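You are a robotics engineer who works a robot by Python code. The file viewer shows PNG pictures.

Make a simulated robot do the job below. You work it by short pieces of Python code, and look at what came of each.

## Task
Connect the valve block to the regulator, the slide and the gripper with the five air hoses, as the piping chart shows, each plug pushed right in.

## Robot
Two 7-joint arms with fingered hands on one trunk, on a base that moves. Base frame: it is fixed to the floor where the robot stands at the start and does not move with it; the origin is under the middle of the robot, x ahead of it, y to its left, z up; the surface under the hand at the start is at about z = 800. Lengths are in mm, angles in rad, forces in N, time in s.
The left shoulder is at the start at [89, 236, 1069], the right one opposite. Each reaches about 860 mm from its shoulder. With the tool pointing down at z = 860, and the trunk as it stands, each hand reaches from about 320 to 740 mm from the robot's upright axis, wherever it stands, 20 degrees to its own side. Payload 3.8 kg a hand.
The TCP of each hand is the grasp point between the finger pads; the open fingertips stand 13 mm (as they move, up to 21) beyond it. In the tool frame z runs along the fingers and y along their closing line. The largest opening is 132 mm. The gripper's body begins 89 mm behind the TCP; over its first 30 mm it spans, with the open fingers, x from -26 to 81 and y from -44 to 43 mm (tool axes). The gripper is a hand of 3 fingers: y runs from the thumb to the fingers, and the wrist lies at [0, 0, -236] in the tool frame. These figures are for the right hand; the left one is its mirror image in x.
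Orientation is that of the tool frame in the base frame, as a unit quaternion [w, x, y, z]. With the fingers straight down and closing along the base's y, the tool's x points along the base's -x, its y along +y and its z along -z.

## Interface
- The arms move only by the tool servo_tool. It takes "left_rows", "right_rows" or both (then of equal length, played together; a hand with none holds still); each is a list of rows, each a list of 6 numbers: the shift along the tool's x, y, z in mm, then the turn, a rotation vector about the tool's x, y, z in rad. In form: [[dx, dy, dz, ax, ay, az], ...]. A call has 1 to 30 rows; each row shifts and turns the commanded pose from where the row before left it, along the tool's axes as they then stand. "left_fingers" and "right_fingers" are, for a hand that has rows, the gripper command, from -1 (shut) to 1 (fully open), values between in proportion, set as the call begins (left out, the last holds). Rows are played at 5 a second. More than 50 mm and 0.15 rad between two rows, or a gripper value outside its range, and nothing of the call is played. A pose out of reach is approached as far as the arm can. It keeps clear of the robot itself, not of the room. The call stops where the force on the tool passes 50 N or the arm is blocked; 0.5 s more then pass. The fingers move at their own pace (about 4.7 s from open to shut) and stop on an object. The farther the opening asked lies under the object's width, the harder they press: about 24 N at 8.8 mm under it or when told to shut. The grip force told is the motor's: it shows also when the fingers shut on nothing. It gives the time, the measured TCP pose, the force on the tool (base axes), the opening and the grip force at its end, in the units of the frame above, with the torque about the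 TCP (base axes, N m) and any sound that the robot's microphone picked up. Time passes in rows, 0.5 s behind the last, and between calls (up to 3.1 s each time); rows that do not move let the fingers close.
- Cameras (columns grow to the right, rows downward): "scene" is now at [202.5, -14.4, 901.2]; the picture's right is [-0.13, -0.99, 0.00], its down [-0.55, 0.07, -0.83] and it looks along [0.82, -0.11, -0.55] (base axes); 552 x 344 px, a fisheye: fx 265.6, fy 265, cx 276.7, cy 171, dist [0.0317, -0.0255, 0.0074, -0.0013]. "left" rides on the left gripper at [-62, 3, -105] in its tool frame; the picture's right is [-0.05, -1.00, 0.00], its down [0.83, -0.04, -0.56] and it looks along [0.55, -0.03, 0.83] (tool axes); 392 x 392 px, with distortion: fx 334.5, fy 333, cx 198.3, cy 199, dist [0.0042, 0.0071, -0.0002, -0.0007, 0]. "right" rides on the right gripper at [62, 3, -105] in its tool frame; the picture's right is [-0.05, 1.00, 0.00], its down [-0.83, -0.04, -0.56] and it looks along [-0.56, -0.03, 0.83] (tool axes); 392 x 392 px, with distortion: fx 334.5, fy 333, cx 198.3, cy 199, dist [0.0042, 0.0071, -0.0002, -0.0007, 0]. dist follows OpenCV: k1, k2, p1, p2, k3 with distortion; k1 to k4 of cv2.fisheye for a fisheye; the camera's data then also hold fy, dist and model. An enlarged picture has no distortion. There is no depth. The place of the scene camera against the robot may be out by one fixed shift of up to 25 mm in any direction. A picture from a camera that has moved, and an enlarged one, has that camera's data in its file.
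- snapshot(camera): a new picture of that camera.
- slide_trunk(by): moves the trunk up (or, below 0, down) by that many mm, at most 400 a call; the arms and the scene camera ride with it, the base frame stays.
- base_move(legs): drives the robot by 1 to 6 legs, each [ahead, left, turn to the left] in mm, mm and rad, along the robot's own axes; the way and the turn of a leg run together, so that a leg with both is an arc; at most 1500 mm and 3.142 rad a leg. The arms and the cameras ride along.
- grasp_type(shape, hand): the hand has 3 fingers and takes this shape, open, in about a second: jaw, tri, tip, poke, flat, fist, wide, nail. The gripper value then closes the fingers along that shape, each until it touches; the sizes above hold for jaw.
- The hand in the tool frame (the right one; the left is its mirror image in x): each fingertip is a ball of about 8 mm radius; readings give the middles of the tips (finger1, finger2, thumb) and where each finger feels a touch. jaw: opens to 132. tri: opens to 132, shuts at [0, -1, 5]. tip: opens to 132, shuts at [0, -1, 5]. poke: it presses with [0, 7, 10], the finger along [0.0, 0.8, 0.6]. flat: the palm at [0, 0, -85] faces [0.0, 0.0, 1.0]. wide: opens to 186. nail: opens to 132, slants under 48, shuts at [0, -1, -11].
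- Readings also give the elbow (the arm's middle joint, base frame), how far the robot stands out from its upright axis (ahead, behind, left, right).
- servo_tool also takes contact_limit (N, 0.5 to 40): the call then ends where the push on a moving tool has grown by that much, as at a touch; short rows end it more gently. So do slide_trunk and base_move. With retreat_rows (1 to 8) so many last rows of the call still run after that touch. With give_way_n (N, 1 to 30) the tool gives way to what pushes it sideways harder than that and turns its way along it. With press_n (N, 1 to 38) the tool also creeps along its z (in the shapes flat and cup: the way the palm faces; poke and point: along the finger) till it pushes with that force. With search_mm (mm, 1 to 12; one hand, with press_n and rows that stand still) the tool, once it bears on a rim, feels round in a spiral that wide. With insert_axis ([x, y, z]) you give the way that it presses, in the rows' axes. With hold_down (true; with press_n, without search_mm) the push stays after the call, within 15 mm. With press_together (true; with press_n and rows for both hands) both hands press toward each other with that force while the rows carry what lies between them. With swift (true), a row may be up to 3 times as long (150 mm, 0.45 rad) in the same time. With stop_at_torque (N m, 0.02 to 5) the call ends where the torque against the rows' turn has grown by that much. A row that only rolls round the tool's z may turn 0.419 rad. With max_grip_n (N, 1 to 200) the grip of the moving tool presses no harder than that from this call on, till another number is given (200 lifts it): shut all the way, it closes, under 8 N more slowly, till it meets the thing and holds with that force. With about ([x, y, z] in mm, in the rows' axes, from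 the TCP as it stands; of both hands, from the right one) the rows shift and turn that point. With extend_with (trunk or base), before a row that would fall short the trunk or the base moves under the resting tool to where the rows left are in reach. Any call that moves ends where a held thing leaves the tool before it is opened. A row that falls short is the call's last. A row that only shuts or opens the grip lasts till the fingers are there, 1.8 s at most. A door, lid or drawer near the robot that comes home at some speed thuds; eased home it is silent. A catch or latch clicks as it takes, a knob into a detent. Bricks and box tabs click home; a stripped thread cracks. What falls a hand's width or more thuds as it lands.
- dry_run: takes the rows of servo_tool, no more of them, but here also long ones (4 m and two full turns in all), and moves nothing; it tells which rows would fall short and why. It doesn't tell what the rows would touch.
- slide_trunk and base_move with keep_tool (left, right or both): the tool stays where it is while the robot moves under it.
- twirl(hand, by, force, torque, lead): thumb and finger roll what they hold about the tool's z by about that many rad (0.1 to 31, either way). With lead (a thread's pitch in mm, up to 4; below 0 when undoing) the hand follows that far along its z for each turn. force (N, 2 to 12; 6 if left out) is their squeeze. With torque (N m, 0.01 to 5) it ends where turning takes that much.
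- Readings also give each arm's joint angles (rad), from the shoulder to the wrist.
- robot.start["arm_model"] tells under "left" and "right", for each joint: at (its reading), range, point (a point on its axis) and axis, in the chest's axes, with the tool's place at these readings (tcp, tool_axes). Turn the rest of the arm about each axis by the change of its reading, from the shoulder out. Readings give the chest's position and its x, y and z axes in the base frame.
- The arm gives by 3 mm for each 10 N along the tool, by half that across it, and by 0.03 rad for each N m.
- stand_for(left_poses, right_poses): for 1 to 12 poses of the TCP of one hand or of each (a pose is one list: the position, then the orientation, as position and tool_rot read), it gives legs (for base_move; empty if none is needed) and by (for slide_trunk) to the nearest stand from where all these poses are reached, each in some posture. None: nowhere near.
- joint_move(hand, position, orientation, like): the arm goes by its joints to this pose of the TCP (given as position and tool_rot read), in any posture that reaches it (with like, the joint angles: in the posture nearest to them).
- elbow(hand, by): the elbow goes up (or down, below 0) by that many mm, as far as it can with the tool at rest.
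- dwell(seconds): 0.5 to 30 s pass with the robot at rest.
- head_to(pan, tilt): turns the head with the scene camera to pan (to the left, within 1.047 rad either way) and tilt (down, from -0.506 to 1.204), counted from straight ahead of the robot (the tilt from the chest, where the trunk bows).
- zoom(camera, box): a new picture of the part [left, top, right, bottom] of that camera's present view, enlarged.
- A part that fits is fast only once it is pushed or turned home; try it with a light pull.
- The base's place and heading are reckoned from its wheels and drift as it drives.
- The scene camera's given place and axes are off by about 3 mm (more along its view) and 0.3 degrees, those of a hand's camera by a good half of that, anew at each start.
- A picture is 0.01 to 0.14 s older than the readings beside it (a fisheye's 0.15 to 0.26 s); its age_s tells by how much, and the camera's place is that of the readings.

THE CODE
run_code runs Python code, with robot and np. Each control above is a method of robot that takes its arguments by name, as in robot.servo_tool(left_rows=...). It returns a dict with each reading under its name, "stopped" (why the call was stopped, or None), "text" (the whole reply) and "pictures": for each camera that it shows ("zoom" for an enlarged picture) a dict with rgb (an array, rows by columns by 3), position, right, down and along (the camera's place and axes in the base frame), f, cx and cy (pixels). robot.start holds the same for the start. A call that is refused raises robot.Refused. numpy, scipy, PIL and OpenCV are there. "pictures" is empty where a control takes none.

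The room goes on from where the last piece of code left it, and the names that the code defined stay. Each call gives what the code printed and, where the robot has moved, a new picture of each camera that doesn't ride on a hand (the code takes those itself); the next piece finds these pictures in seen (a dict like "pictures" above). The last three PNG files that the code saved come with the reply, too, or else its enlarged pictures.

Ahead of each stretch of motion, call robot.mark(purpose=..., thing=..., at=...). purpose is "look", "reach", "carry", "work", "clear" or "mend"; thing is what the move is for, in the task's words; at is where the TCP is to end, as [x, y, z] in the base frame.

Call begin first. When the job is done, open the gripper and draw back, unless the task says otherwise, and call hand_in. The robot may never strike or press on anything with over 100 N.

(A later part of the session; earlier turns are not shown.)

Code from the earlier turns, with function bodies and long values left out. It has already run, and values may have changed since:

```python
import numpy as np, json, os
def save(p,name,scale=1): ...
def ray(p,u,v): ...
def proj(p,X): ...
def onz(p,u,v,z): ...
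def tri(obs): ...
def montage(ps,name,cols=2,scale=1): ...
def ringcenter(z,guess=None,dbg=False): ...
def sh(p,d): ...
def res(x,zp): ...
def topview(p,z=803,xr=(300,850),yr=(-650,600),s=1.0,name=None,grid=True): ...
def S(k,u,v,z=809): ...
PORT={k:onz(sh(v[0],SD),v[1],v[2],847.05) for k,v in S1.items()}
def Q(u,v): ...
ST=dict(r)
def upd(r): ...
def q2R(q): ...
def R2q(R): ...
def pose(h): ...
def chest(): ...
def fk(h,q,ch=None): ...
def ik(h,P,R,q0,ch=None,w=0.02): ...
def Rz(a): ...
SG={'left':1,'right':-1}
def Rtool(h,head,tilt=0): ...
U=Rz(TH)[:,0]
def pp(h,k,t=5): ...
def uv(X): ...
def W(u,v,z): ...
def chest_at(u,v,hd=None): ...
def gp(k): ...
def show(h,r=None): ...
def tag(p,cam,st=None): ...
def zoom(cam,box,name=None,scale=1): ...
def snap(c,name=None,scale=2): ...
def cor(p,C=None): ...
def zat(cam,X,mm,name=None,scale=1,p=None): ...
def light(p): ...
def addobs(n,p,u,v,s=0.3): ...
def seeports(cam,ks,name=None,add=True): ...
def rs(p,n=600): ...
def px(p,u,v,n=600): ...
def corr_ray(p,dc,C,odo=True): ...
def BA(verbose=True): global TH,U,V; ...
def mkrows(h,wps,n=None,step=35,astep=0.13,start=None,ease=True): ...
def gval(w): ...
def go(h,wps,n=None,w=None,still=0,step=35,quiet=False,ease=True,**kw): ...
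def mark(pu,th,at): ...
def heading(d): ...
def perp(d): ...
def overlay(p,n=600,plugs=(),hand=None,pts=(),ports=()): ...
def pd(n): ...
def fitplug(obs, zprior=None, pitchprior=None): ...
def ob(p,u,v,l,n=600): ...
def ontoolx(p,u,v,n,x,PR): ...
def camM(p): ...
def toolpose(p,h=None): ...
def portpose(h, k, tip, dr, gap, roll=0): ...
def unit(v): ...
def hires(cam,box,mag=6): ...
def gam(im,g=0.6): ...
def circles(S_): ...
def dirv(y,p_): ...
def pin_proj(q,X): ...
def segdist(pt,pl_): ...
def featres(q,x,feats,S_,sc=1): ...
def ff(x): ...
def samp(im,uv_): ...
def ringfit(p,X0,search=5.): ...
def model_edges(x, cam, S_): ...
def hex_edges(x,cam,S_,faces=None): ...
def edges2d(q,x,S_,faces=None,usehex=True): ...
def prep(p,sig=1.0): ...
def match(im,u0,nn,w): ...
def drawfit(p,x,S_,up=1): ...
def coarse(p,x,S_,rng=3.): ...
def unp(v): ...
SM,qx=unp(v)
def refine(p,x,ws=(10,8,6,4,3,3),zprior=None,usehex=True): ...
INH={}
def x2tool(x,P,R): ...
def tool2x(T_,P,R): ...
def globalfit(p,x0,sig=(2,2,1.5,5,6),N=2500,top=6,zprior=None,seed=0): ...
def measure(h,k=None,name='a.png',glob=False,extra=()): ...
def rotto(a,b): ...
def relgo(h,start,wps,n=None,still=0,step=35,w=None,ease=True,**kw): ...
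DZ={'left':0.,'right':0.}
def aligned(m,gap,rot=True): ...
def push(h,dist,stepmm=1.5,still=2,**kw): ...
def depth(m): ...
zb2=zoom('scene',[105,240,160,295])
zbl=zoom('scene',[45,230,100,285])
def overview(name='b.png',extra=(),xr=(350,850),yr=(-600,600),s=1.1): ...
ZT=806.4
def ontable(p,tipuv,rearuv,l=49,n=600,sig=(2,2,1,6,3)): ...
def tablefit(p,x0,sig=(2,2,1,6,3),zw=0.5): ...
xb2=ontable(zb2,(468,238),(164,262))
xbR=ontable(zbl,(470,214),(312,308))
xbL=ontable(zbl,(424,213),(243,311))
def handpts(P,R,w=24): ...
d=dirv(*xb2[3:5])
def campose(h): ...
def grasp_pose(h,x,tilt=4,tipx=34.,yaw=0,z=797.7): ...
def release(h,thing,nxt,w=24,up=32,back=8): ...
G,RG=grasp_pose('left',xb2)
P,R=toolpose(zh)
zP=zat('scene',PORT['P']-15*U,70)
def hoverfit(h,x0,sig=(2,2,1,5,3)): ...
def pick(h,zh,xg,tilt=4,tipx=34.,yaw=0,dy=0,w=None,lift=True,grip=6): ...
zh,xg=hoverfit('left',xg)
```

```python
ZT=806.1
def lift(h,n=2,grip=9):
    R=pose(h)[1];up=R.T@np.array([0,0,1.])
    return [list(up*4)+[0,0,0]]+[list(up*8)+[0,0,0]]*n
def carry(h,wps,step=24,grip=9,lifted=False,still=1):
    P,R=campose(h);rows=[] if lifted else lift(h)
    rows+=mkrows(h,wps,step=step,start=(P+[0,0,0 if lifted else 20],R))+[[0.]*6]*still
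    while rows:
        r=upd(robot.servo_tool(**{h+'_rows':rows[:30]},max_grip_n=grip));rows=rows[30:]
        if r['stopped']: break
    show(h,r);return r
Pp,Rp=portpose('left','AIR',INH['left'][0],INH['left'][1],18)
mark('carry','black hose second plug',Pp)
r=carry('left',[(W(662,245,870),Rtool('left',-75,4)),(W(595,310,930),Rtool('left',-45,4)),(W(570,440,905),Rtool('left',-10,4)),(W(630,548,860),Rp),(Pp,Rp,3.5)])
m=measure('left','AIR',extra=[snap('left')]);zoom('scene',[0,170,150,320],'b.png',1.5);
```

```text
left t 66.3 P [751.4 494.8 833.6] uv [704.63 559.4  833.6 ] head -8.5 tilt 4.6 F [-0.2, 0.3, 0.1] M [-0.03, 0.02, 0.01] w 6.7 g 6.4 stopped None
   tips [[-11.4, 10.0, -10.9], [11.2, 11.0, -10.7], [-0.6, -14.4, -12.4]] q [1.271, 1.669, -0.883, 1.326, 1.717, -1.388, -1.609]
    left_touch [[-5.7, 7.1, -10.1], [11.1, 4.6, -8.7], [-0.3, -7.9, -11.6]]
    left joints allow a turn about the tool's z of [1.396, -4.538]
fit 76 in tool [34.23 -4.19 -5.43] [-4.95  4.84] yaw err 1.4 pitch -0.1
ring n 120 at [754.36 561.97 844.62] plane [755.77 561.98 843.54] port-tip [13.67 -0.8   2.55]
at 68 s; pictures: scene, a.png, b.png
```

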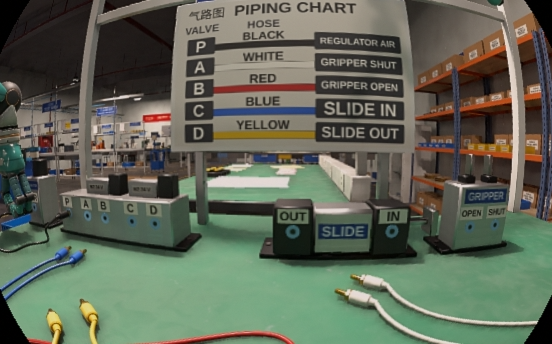

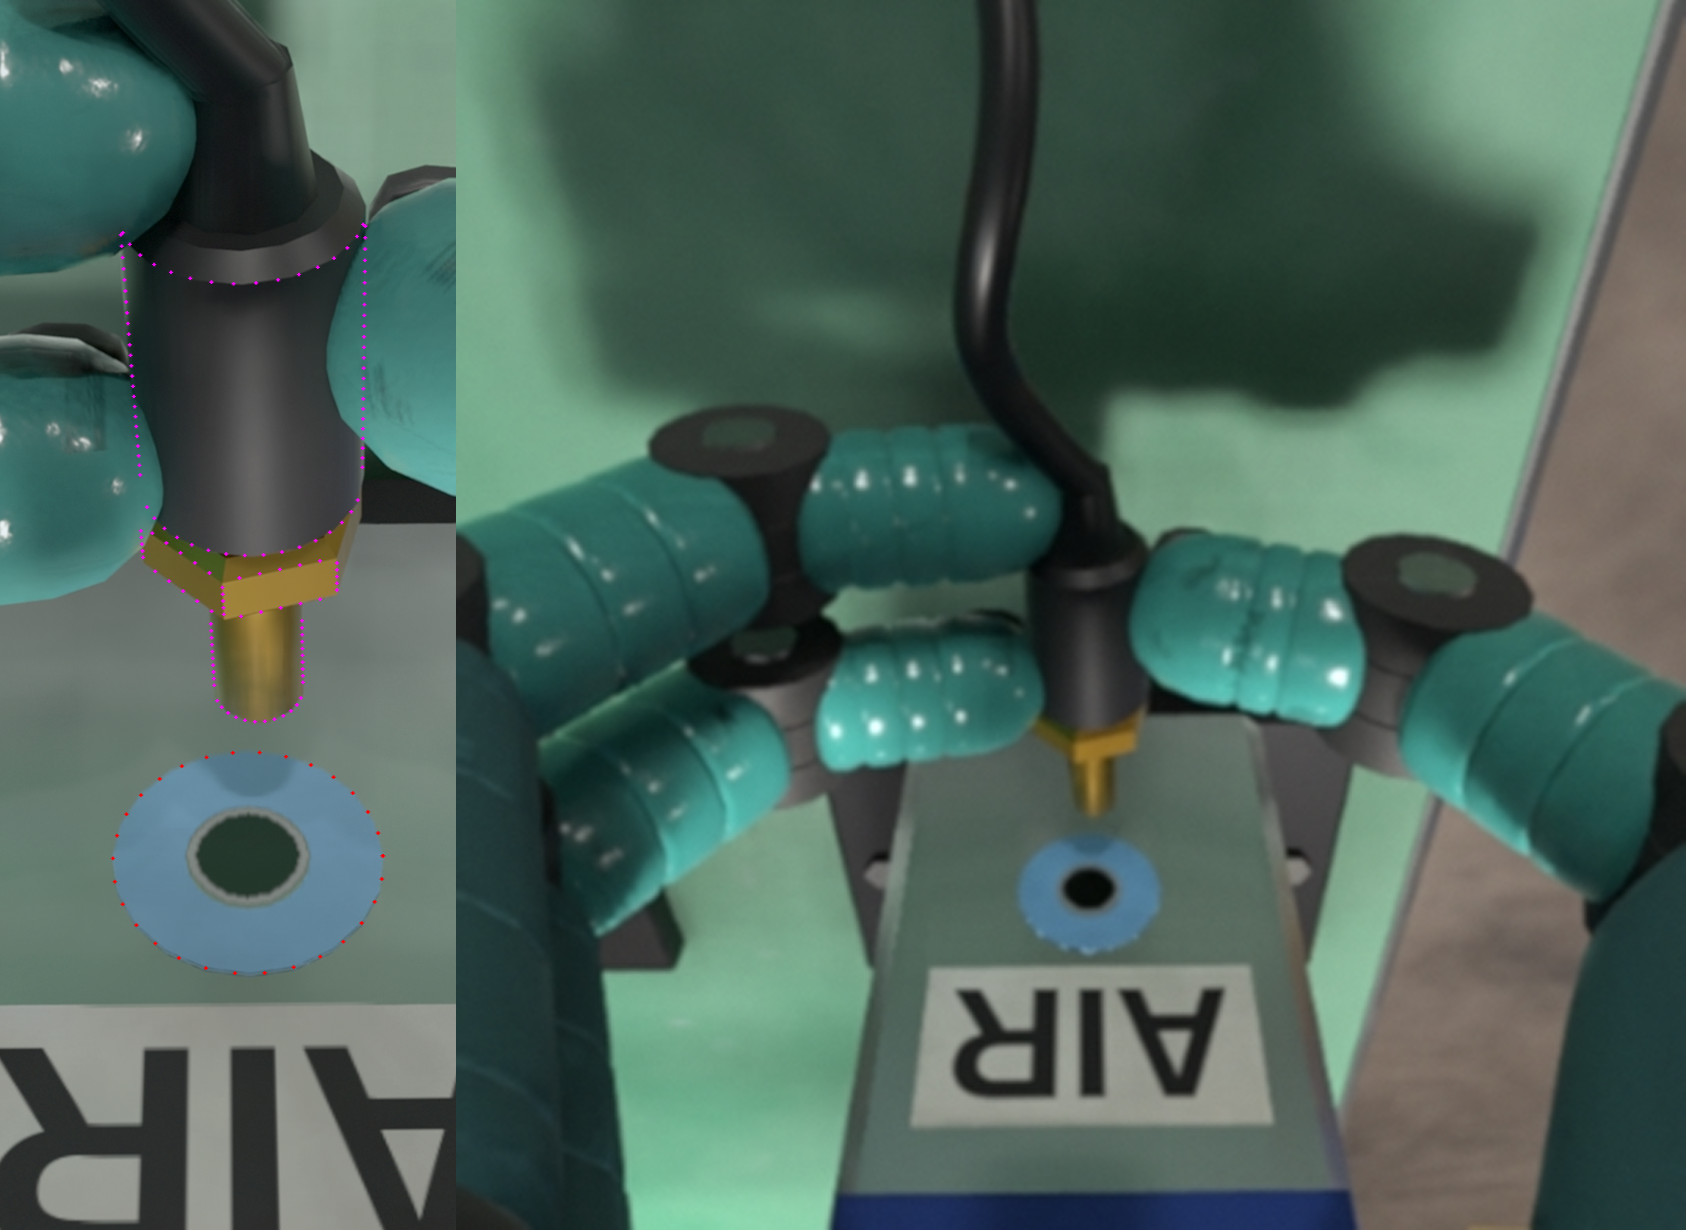

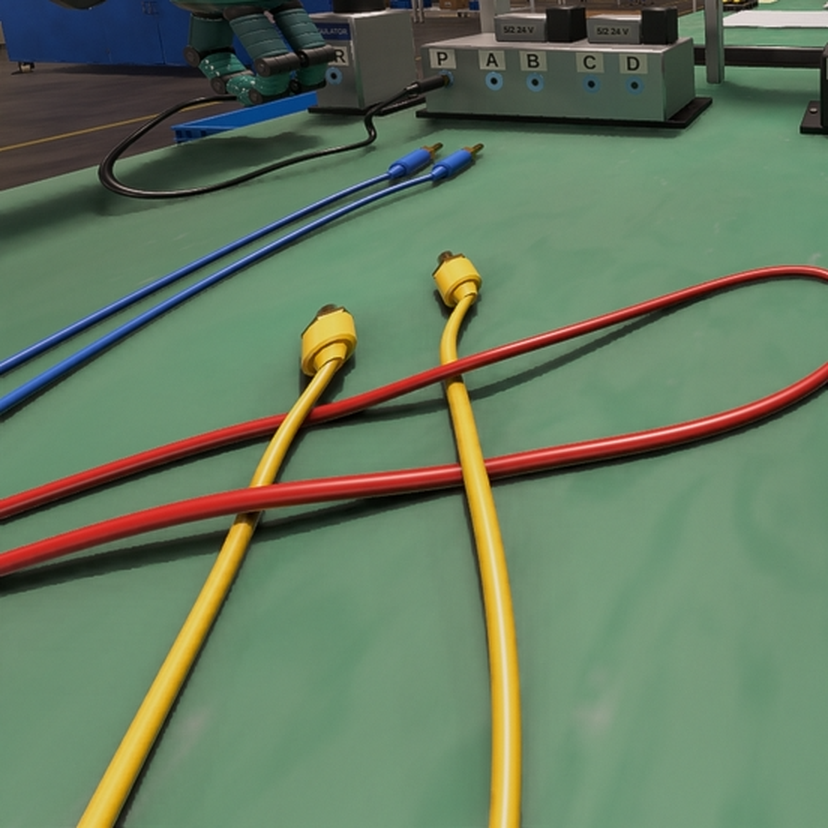

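```python
def approach(m,k,thing):
    h=m['h'];mark('work',thing,aligned(m,-14)[0])
    relgo(h,(m['P'],m['R']),[aligned(m,7)+(2,),aligned(m,3)+(1,)],still=1,ease=False)
    return measure(h,k)
def enter(m,k):
    h=m['h'];relgo(h,(m['P'],m['R']),[aligned(m,1,False)+(1,),aligned(m,-5,False)+(3,)],still=1,ease=False,contact_limit=5)
    m=measure(h,k,name='b.png');print('depth',depth(m));return m
m=approach(m,'AIR','black hose plug into regulator AIR')
e=uv(m['X']-m['x'][:3])
if abs(e[1])<1.3 and abs(e[2])<1.3: m=enter(m,'AIR')
```

```text
left t 69.2 P [762.1 494.2 836.5] uv [715.34 559.75 836.5 ] head -9.8 tilt 4.7 F [-0.4, 0.0, -0.5] M [0.02, -0.02, -0.02] w 6.7 g 6.3 stopped None
   tips [[-11.4, 10.0, -10.9], [11.2, 11.0, -10.7], [-0.6, -14.4, -12.4]] q [1.302, 1.632, -0.878, 1.279, 1.693, -1.417, -1.644]
    left_touch [[-5.9, 7.1, -10.4], [10.9, 4.2, -9.1], [-0.5, -7.2, -10.8]]
    left joints allow a turn about the tool's z of [1.222, -4.538]
fit 84 in tool [34.48 -4.29 -5.33] [-5.1   4.47] yaw err 0.3 pitch 0.3
ring n 105 at [753.29 561.08 844.58] plane [755.77 561.07 842.44] port-tip [ 3.18 -0.08 -0.08]
left t 71.7 P [769.3 494.6 838.6] uv [722.47 560.79 838.6 ] head -9.8 tilt 4.7 F [-2.9, -0.6, 0.2] M [-0.01, -0.03, -0.01] w 6.8 g 9.0 stopped None
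   tips [[-11.4, 10.0, -10.9], [11.2, 11.0, -10.7], [-0.6, -14.4, -12.4]] q [1.325, 1.602, -0.878, 1.237, 1.67, -1.436, -1.655]
    left_touch [[-6.7, 6.0, -10.2], [11.0, 4.5, -8.5], [-0.2, -7.1, -10.6]]
    left joints allow a turn about the tool's z of [1.222, -4.538]
fit 65 in tool [32.81 -3.32 -5.26] [-3.72  7.56] yaw err -1.0 pitch -2.9
ring n 90 at [754.17 561.43 845.1 ] plane [755.77 561.42 843.6 ] port-tip [-2.77 -0.07 -0.33]
depth 3.94
at 72 s; pictures: scene, a.png, b.png
```

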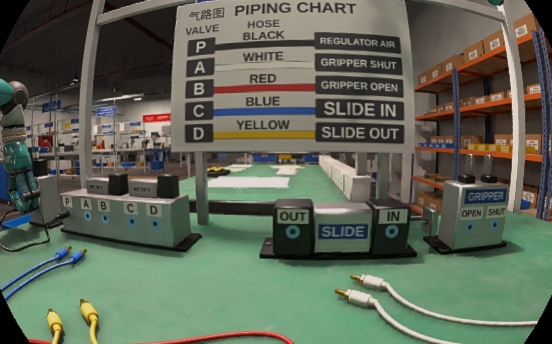

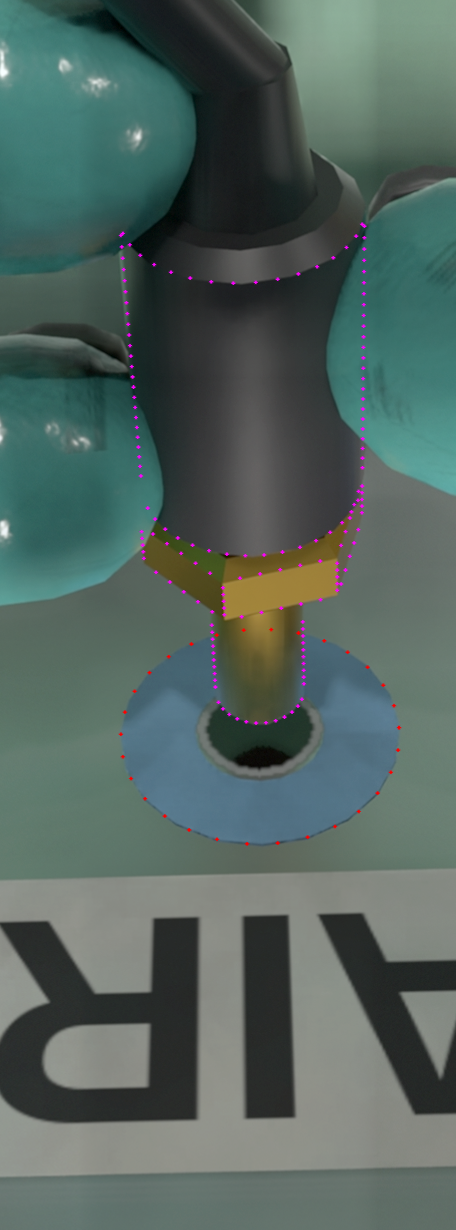

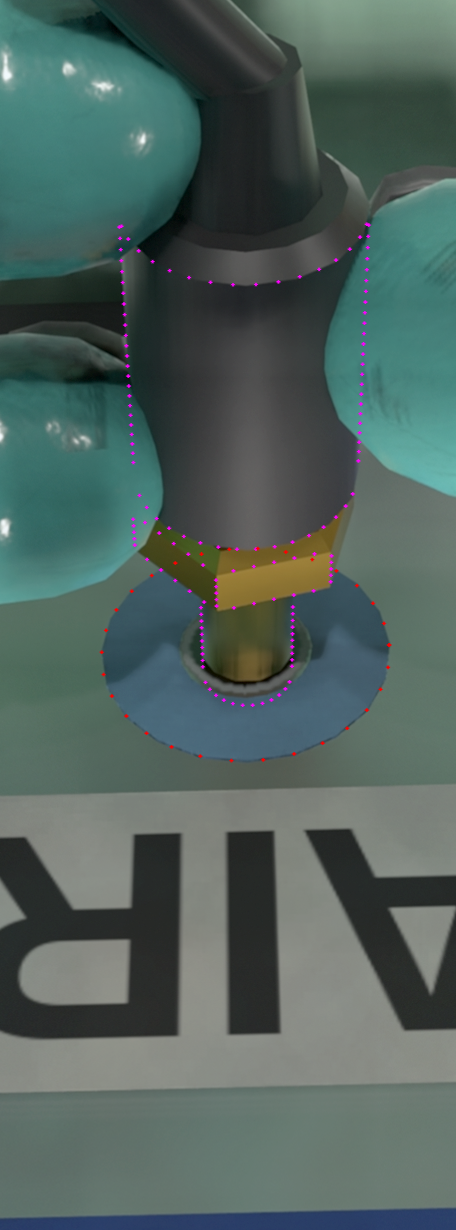

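```python
def seat(m,k,extra=0,lim=22):
    h=m['h'];R=m['R'];dp=depth(m)-0.5;d=m['d'];lat=(d-(d@U)*U)*26;lat=lat*min(1,1.5/max(np.linalg.norm(lat),1e-6))
    F0=-np.array(ST[h+'_wrist_force'])@U;dist=13.6-dp+(20-F0)*0.45+1+extra;n=int(np.ceil(dist/2.2))
    rows=[list(R.T@(U*dist/n+(lat/2 if i<2 else 0)))+[0,0,0] for i in range(n)]+[[0.]*6]*2
    r=upd(robot.servo_tool(**{h+'_rows':rows},contact_limit=lim,max_grip_n=15));show(h,r)
    m=measure(h,k);print('pushed',dist,'depth',depth(m));return m,r
m,r=seat(m,'AIR')
zat('scene',PORT['AIR']+[0,0,40],170,'b.png',1.3);
```

```text
left t 74.1 P [780.8 493.1 835.1] uv [734.06 560.31 835.1 ] head -9.9 tilt 4.2 F [-20.9, -1.9, 1.1] M [-0.02, -0.22, -0.07] w 6.0 g 15.2 stopped None
   tips [[-11.4, 10.0, -10.9], [11.7, 10.8, -11.2], [0.5, -12.8, -12.7]] q [1.377, 1.545, -0.915, 1.159, 1.648, -1.454, -1.681]
    left_mean force [-19.95, -1.72, 0.3]
    left_touch [[-7.2, 7.4, -10.3], [11.2, 5.6, -9.8], [-0.6, -7.0, -10.8]]
    right_mean force [0.41, -0.01, -0.03]
    left joints allow a turn about the tool's z of [1.222, -4.712]
    heard snap
fit 62 in tool [33.53 -3.41 -5.62] [-4.55  4.2 ] yaw err -0.3 pitch 0.2
ring n 41 at [753.59 561.03 844.76] plane [755.77 561.   842.45] port-tip [-12.58  -0.09  -1.69]
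pushed 18.884040501246236 depth 14.13
at 74 s; pictures: scene, a.png, b.png
```

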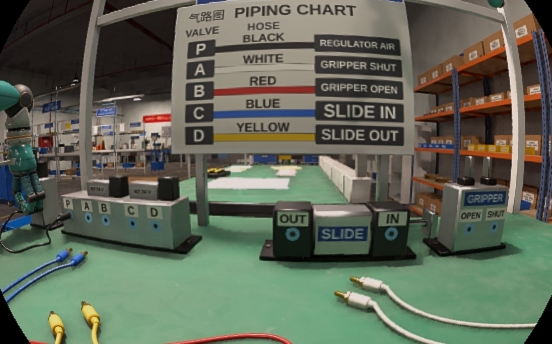

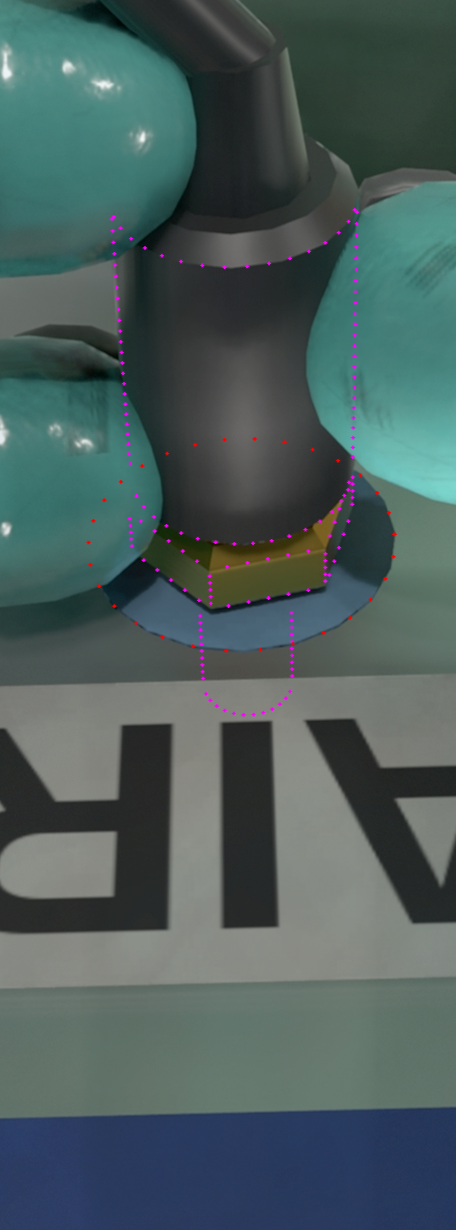

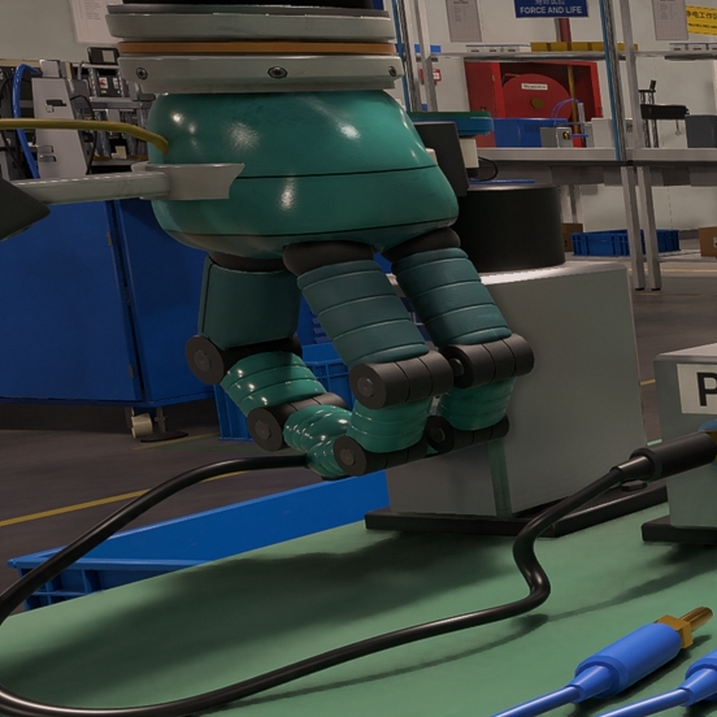

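```python
def tug(h,k):
    F0=-np.array(ST[h+'_mean force'])@U
    r=push(h,-(F0+5)*0.5,stepmm=3.2,still=2);m=measure(h,k,name=None);print('depth',depth(m));return m
m=tug('left','AIR')
zbl=zoom('scene',[42,228,97,283]);montage([rs(zbl)],'a.png',cols=1);overview();
```

```text
left t 75.5 P [780.  492.  835.8] uv [733.36 559.15 835.8 ] head -9.9 tilt 4.9 F [4.6, -0.3, 0.0] M [0.01, 0.02, -0.02] w 5.3 g 15.0 stopped None
   tips [[-11.6, 9.1, -11.8], [12.0, 11.2, -10.2], [0.5, -12.8, -12.7]] q [1.356, 1.571, -0.906, 1.196, 1.662, -1.433, -1.669]
    left_mean force [4.96, 0.27, 0.52]
    left_touch [[-6.5, 6.9, -9.9], [11.0, 5.2, -8.9], [-0.1, -6.2, -11.0]]
    right_mean force [-0.18, -0.35, 0.04]
    left joints allow a turn about the tool's z of [1.222, -4.538]
fit 65 in tool [34.83 -4.15 -5.08] [-5.34  4.52] yaw err 0.5 pitch 0.4
ring n 44 at [753.96 561.08 844.7 ] plane [755.77 561.07 842.85] port-tip [-12.96  -0.15  -1.19]
depth 14.02
at 76 s; pictures: scene, a.png, b.png
```

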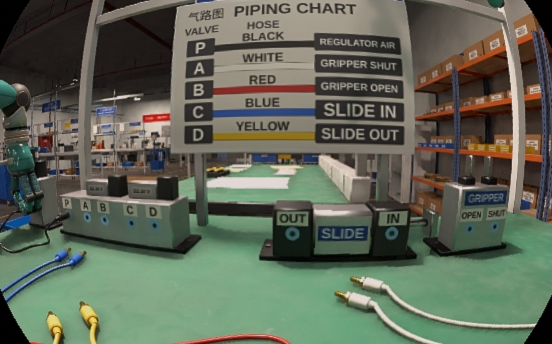

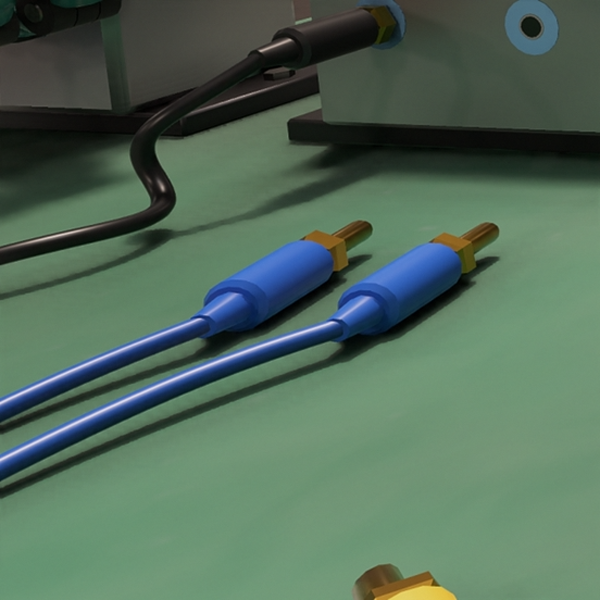

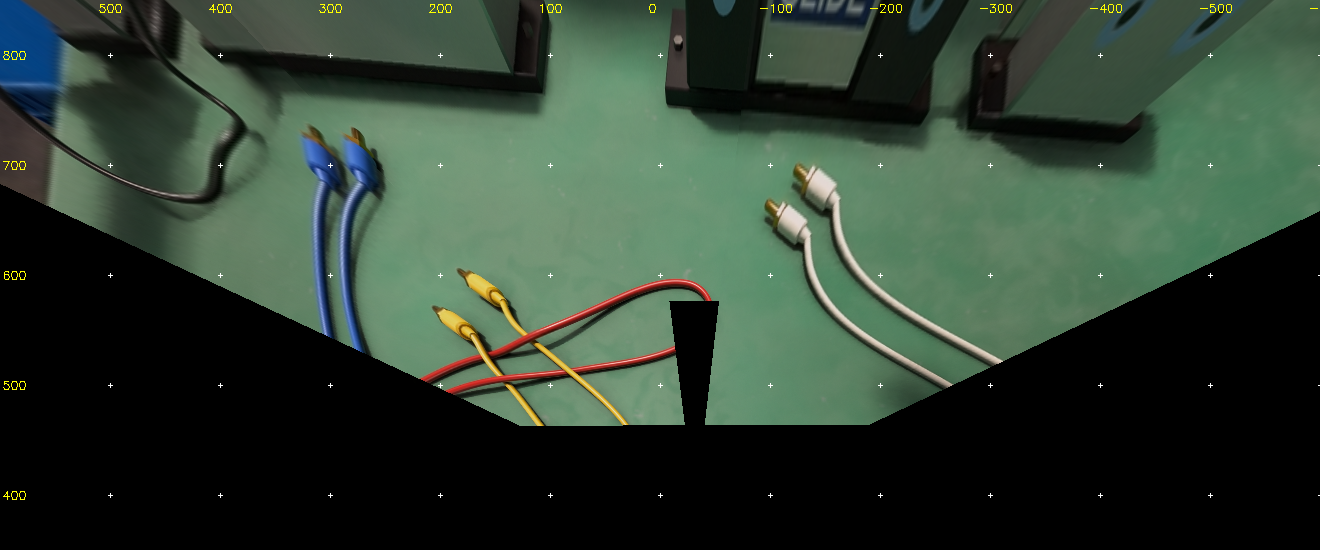

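```python
xbR=ontable(zbl,(492,231),(339,328));xbL=ontable(zbl,(366,229),(203,325))
xs=[];ims=[]
for t0 in ([596,172,806],[563,194,806]):
    x0=np.r_[t0,np.radians(55),np.radians(-3),0];z=zat('scene',x0[:3]-20*dirv(*x0[3:5]),55);x=tablefit(z,x0,sig=(4,4,2,6,5));xs.append(x);ims.append(drawfit(z,x,SM))
xyR,xyL=xs
montage(ims,'a.png')
for x in xs:
    G,RG=grasp_pose('left',x,tilt=2);P,R=campose('left')
    print(uv(G),ik('left',G,RG,[1.42,1.17,-0.87,2.42,1.43,-1.8,1.05]))
    print(robot.dry_run(left_rows=mkrows('left',[(P+[0,0,35],None),(W(620,330,880),Rtool('left',35,3)),(G+[0,0,45],RG),(G,RG)],start=(P,R)))['text'])
```

```text
fit 133 tip [720.04 265.68 807.49] uv [693.69 328.41 807.49] head,pitch [ 8.35 -0.22]
fit 133 tip [721.57 302.44 807.26] uv [691.95 365.16 807.26] head,pitch [11.72 -0.07]
fit 128 tip [597.72 175.84 806.6 ] uv [579.8  228.09 806.6 ] head,pitch [54.57 -1.74]
fit 119 tip [566.74 199.67 805.06] uv [546.83 249.07 805.06] head,pitch [54.08 -5.58]
[563.49 198.66 798.12] (array([ 1.35,  1.23, -0.86,  2.36,  1.41, -1.7 ,  0.87]), 0.0, 0.0)
every row is in reach
left fingertips at the last pose, as now bent (base frame): [[576.0, 132.0, 809.0], [591.0, 150.0, 808.0], [565.0, 154.0, 810.0]]
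[530.35 219.91 798.12] (array([ 1.28,  1.34, -0.83,  2.48,  1.42, -1.65,  0.88]), 0.0, 0.0)
every row is in reach
left fingertips at the last pose, as now bent (base frame): [[545.0, 156.0, 808.0], [560.0, 174.0, 808.0], [534.0, 178.0, 810.0]]
at 76 s; pictures: scene, a.png
```

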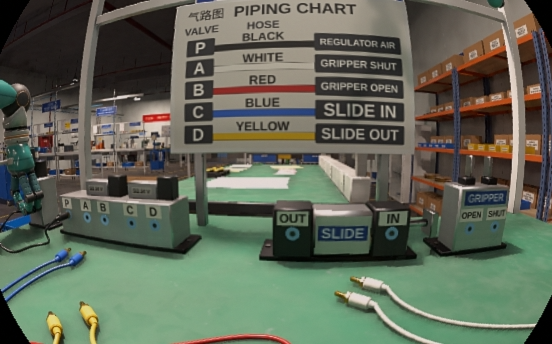

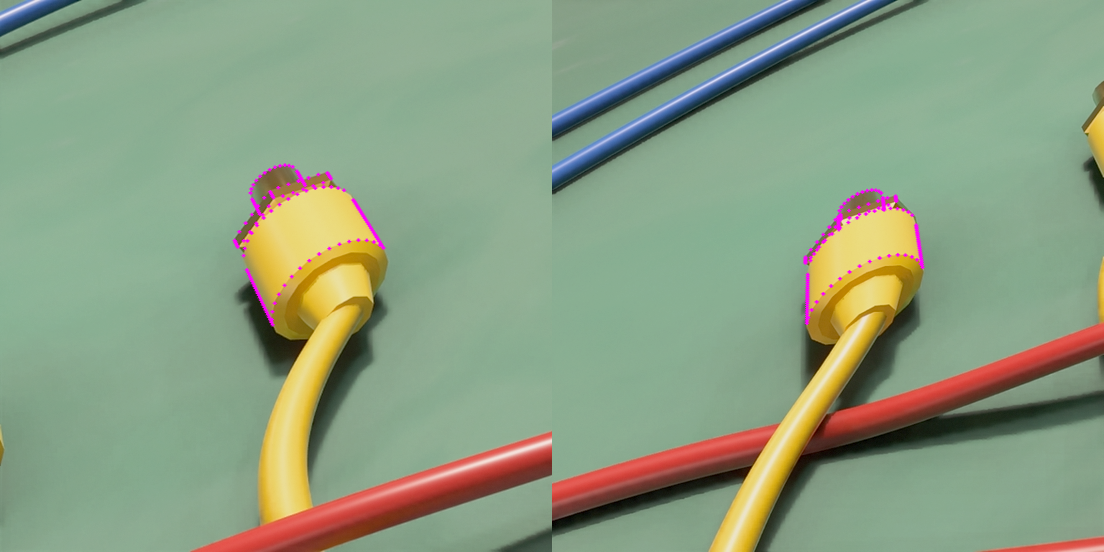

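```python
r=release('left','black hose second plug',None,back=6)
G,RG=grasp_pose('left',xyR,tilt=2.5)
mark('reach','yellow hose plug',G)
r=relgo('left',campose('left'),[(W(690,510,895),Rtool('left',0,4)),(W(615,320,885),Rtool('left',35,3)),(G+[0,0,45],RG),(G+[0,0,20],RG,2)],still=1,w=20)
zh,xg=hoverfit('left',xyR);P,R=toolpose(zh);print(x2tool(xg,P,R)[:2],x2tool(xyL,P,R)[:2],x2tool(xyR,P,R)[:2])
montage([drawfit(zh,xg,SM),rs(snap('left'),700),rs(zat('scene',PORT['AIR']-15*U,70),588),rs(zat('scene',G+[0,0,20],110),700)],'a.png')
```

```text
left t 78.2 P [771.4 493.1 869.1] uv [724.7  559.48 869.1 ] head -9.9 tilt 5.0 F [0.9, 0.1, -0.1] M [-0.03, -0.03, 0.02] w 24.3 g 0.0 stopped None
   tips [[-11.7, 20.0, -10.1], [12.2, 20.5, -10.4], [0.1, -20.7, -11.8]] q [1.379, 1.616, -0.878, 1.232, 1.674, -1.492, -1.658]
    left joints allow a turn about the tool's z of [1.222, -4.538]
left t 81.5 P [577.4 146.2 819.7] uv [562.18 196.76 819.7 ] head 54.7 tilt 2.3 F [0.0, 0.5, -0.4] M [0.03, -0.02, 0.01] w 20.1 g 0.0 stopped None
   tips [[-12.0, 17.8, -10.5], [11.9, 17.9, -11.5], [0.1, -20.3, -12.0]] q [1.492, 1.278, -0.962, 2.37, 1.491, -1.651, 0.899]
    left joints allow a turn about the tool's z of [3.84, -2.094]
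fit 119 tip [598.2  177.58 803.18] uv [580.12 229.86 803.18] head,pitch [54.93 -2.27]
(array([35.25, -1.31, 16.12]), array([ 1.  , -0.  ,  0.08])) (array([ 35.13, -39.75,  14.46]), array([0.99, 0.01, 0.14])) (array([33.7 , -0.71, 12.62]), array([1.  , 0.  , 0.07]))
at 82 s; pictures: scene, a.png
```

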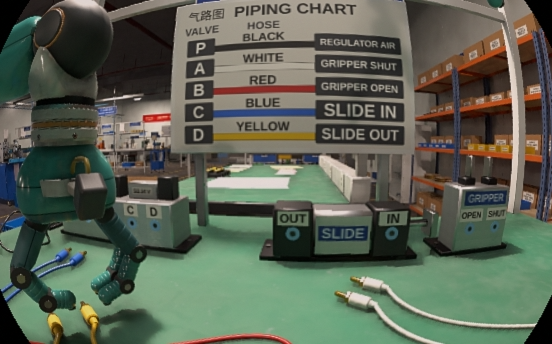

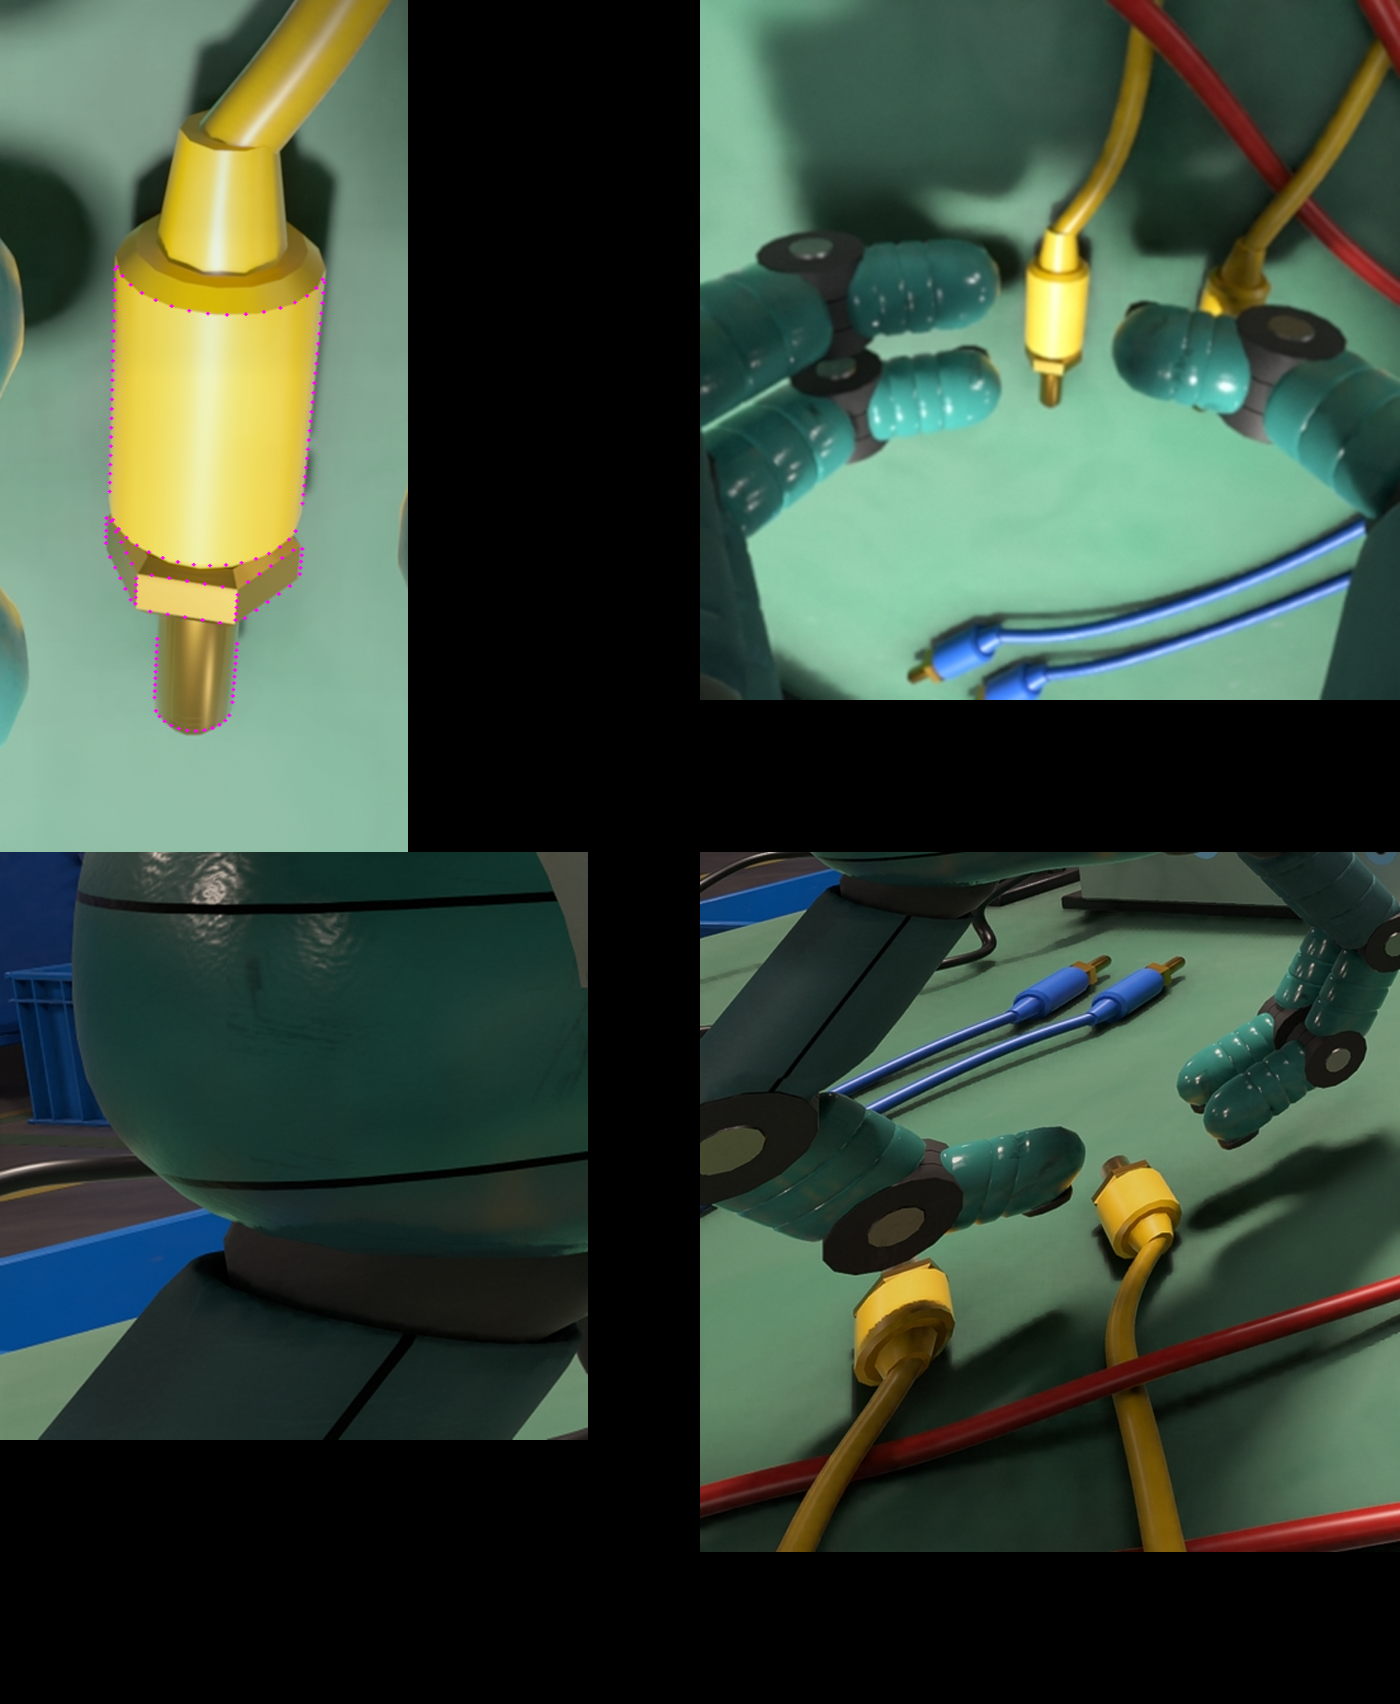

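```python
def descend(h,zh,xg,tilt=4,tipx=34.,yaw=0,slide=0,w=None):
    P,R=toolpose(zh);zc=xg[2]-17*np.sin(xg[4]);G,RG=grasp_pose(h,xg,tilt,tipx,yaw,z=zc-10.0);y=RG[:,1];Zv=np.array([0,0,1.])
    if slide: wps=[(G+10*Zv+y*np.sign(slide)*1.0,RG,2),(G+8*Zv+y*slide*.5,None,1.5),(G+4*Zv+y*slide*.93,None,1.5),(G-4.5*Zv+y*slide,None,4)]
    else: wps=[(G+7*Zv,RG,2),(G-4.5*Zv,None,5)]
    r=relgo(h,(P,R),wps,ease=False,contact_limit=3,w=w);print('expected contact',G[2])
    INH[h]=(np.array([SG[h]*tipx,-1.,-9.5+tipx*(np.radians(tilt)-xg[4])]),RG.T@dirv(*xg[3:5]),x2tool(xg,G,RG)[2])
    return r
def close(h,grip=6,dx=0):
    r=upd(robot.servo_tool(**{h+'_rows':([[dx,0,0,0,0,0]] if dx else [])+[[0.]*6]*5,h+'_fingers':-1},max_grip_n=grip,press_n=3));show(h,r)
    return measure(h,glob=True,extra=[zoom(h,[60,40,340,320])])
r=descend('left',zh,xg,tilt=2.5,slide=12.5)
m=measure('left',glob=True,extra=[zat('scene',G+[0,0,10],100)])
```

```text
left t 83.0 P [581.1 148.5 805.9] uv [565.66 199.38 805.9 ] head 54.9 tilt 2.5 F [1.3, -0.2, 0.3] M [0.05, 0.04, 0.03] w 20.0 g 0.0 stopped stopped in row 4 (left hand): the force on the tool changed by as much as was asked; the commanded pose now lies on the row's line, as far along as the tool got
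   tips [[-12.0, 17.8, -10.5], [11.9, 17.9, -11.5], [0.3, -18.5, -12.0]] q [1.463, 1.274, -0.977, 2.361, 1.442, -1.632, 0.892]
    left_touch [None, None, [-0.1, -40.8, -8.1]]
    left joints allow a turn about the tool's z of [3.84, -2.094]
    stopped in row 4 (left hand) the force on the tool changed by as much as was asked; the commanded pose now lies on the row's line, as far along as the tool got
expected contact 794.378851866705
fit 111 in tool [33.32 -2.63  0.5 ] [-0.24  3.17] yaw err 60.3 pitch -0.6
at 83 s; pictures: scene, a.png
```

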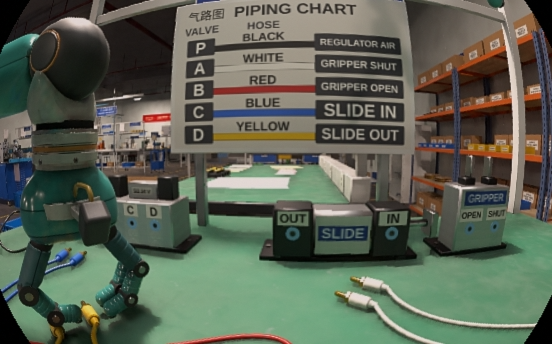

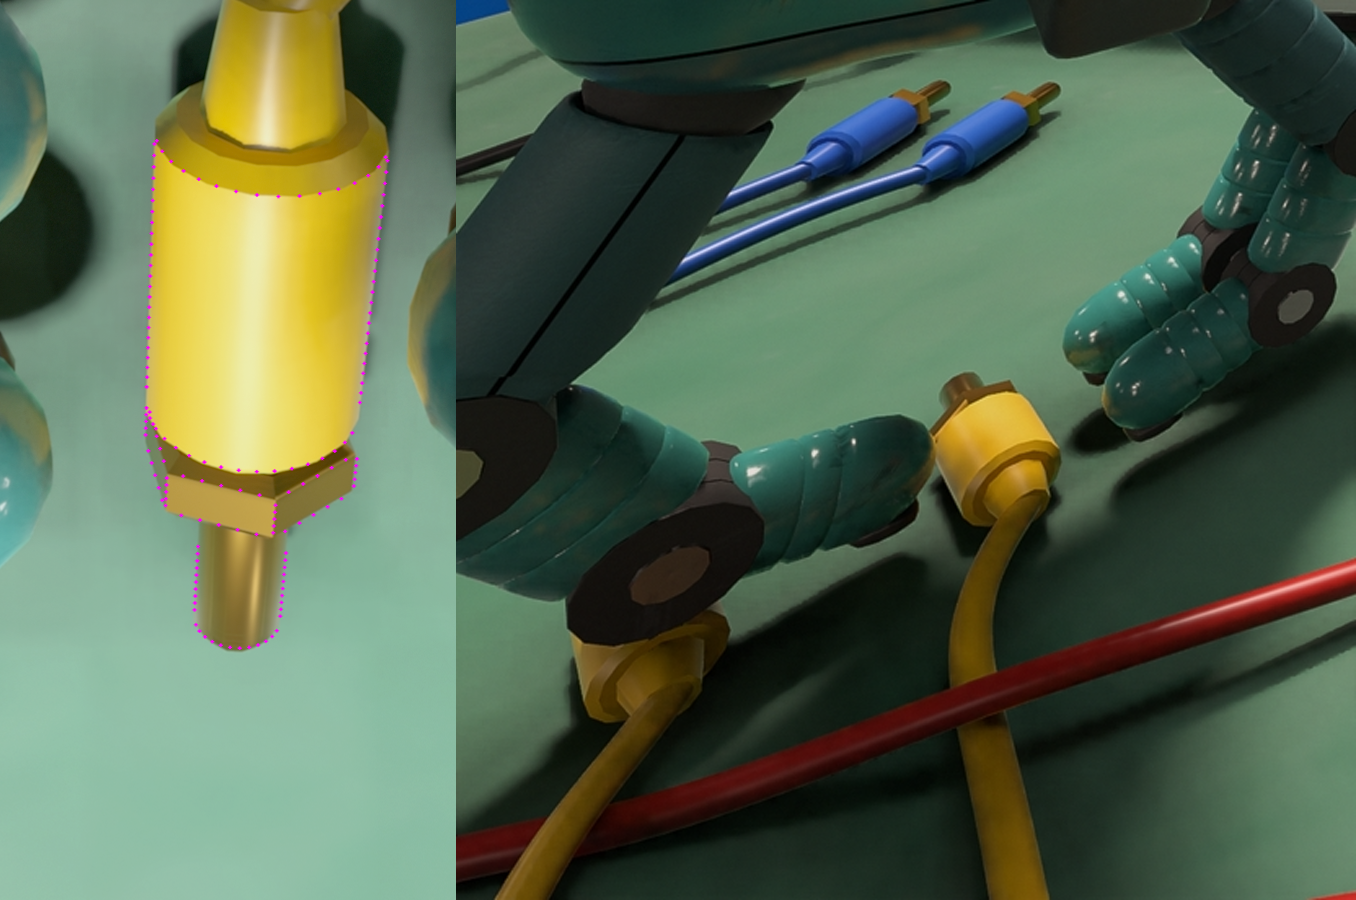

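```python
DZ['left']=-0.6
P,R=m['P'],m['R'];y=R[:,1];Zv=np.array([0,0,1.])
r=relgo('left',(P,R),[(P+1.5*y+1.2*Zv,None,1),(P+7*y+0.3*Zv,None,2),(P+12*y-3.5*Zv,None,2),(P+13.5*y-13*Zv,None,4)],ease=False,contact_limit=3)
INH['left']=(np.array([33.,-3,-8]),)+INH['left'][1:]
m=measure('left',glob=True,extra=[zat('scene',G+[0,0,10],100)])
```

```text
left t 85.6 P [591.  140.4 797.7] uv [576.24 192.19 797.7 ] head 54.9 tilt 2.6 F [1.0, 0.0, 2.3] M [-0.05, 0.06, -0.04] w 19.4 g 0.1 stopped stopped in row 9 (left hand): the force on the tool changed by as much as was asked; the commanded pose now lies on the row's line, as far along as the tool got
   tips [[-12.0, 17.8, -10.5], [11.9, 17.9, -11.5], [0.3, -18.5, -12.0]] q [1.461, 1.236, -0.993, 2.314, 1.412, -1.63, 0.876]
    left_touch [[-15.9, 12.3, -3.3], None, [-2.7, -15.1, -3.9]]
    left joints allow a turn about the tool's z of [3.84, -2.094]
    stopped in row 9 (left hand) the force on the tool changed by as much as was asked; the commanded pose now lies on the row's line, as far along as the tool got
fit 107 in tool [30.68  0.04 -8.23] [6.47 3.41] yaw err 53.6 pitch -0.8
at 86 s; pictures: scene, a.png
```

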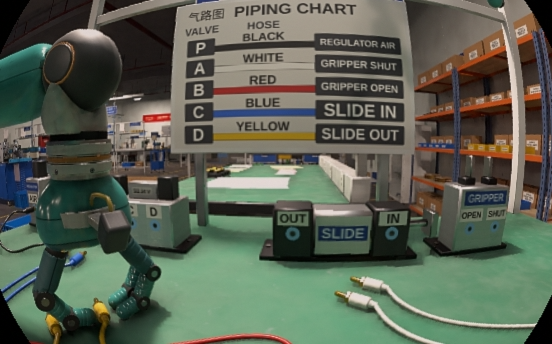

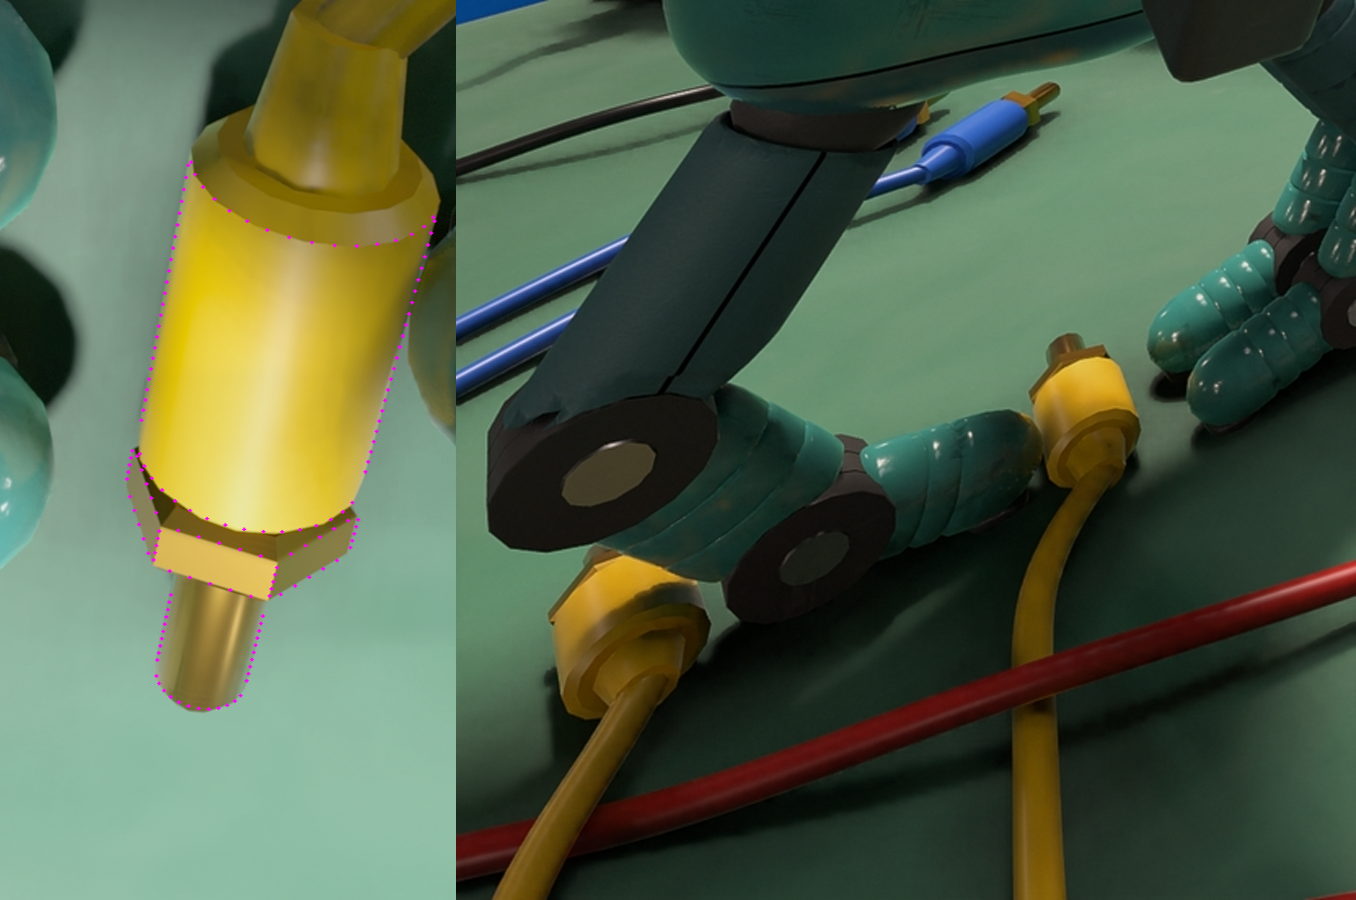

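```python
def close(h,grip=6,dx=0,dy=0):
    if abs(dx)>0.8 or abs(dy)>1: r=upd(robot.servo_tool(**{h+'_rows':[[dx,dy,-0.6,0,0,0]]}))
    r=upd(robot.servo_tool(**{h+'_rows':[[0.]*6]*5,h+'_fingers':-1},max_grip_n=grip,press_n=3));show(h,r)
    t,d,e=INH[h];INH[h]=(np.array([t[0]-dx,-2.5,t[2]]),unit([d[0],-0.03,d[2]]),e)
    return measure(h,glob=True,extra=[zoom(h,[60,40,340,320])])
m=close('left',dx=-3.0)
```

```text
left t 88.6 P [590.8 137.8 797.6] uv [576.27 189.58 797.6 ] head 54.9 tilt 2.6 F [0.8, 0.4, 3.4] M [-0.02, -0.04, 0.04] w 8.0 g 5.7 stopped None
   tips [[-11.8, 9.6, -11.8], [12.1, 11.2, -11.3], [0.1, -14.2, -12.1]] q [1.463, 1.227, -0.995, 2.318, 1.408, -1.634, 0.888]
    left_mean force [0.16, 0.1, 2.98]
    left_touch [[-7.6, 8.1, -8.3], [10.6, 5.0, -9.8], [0.0, -6.7, -10.4]]
    right_mean force [0.05, 0.01, 0.1]
    left joints allow a turn about the tool's z of [3.84, -2.094]
fit 91 in tool [34.4  -3.18 -8.15] [-3.64  3.02] yaw err 63.7 pitch -0.4
at 89 s; pictures: scene, a.png
```

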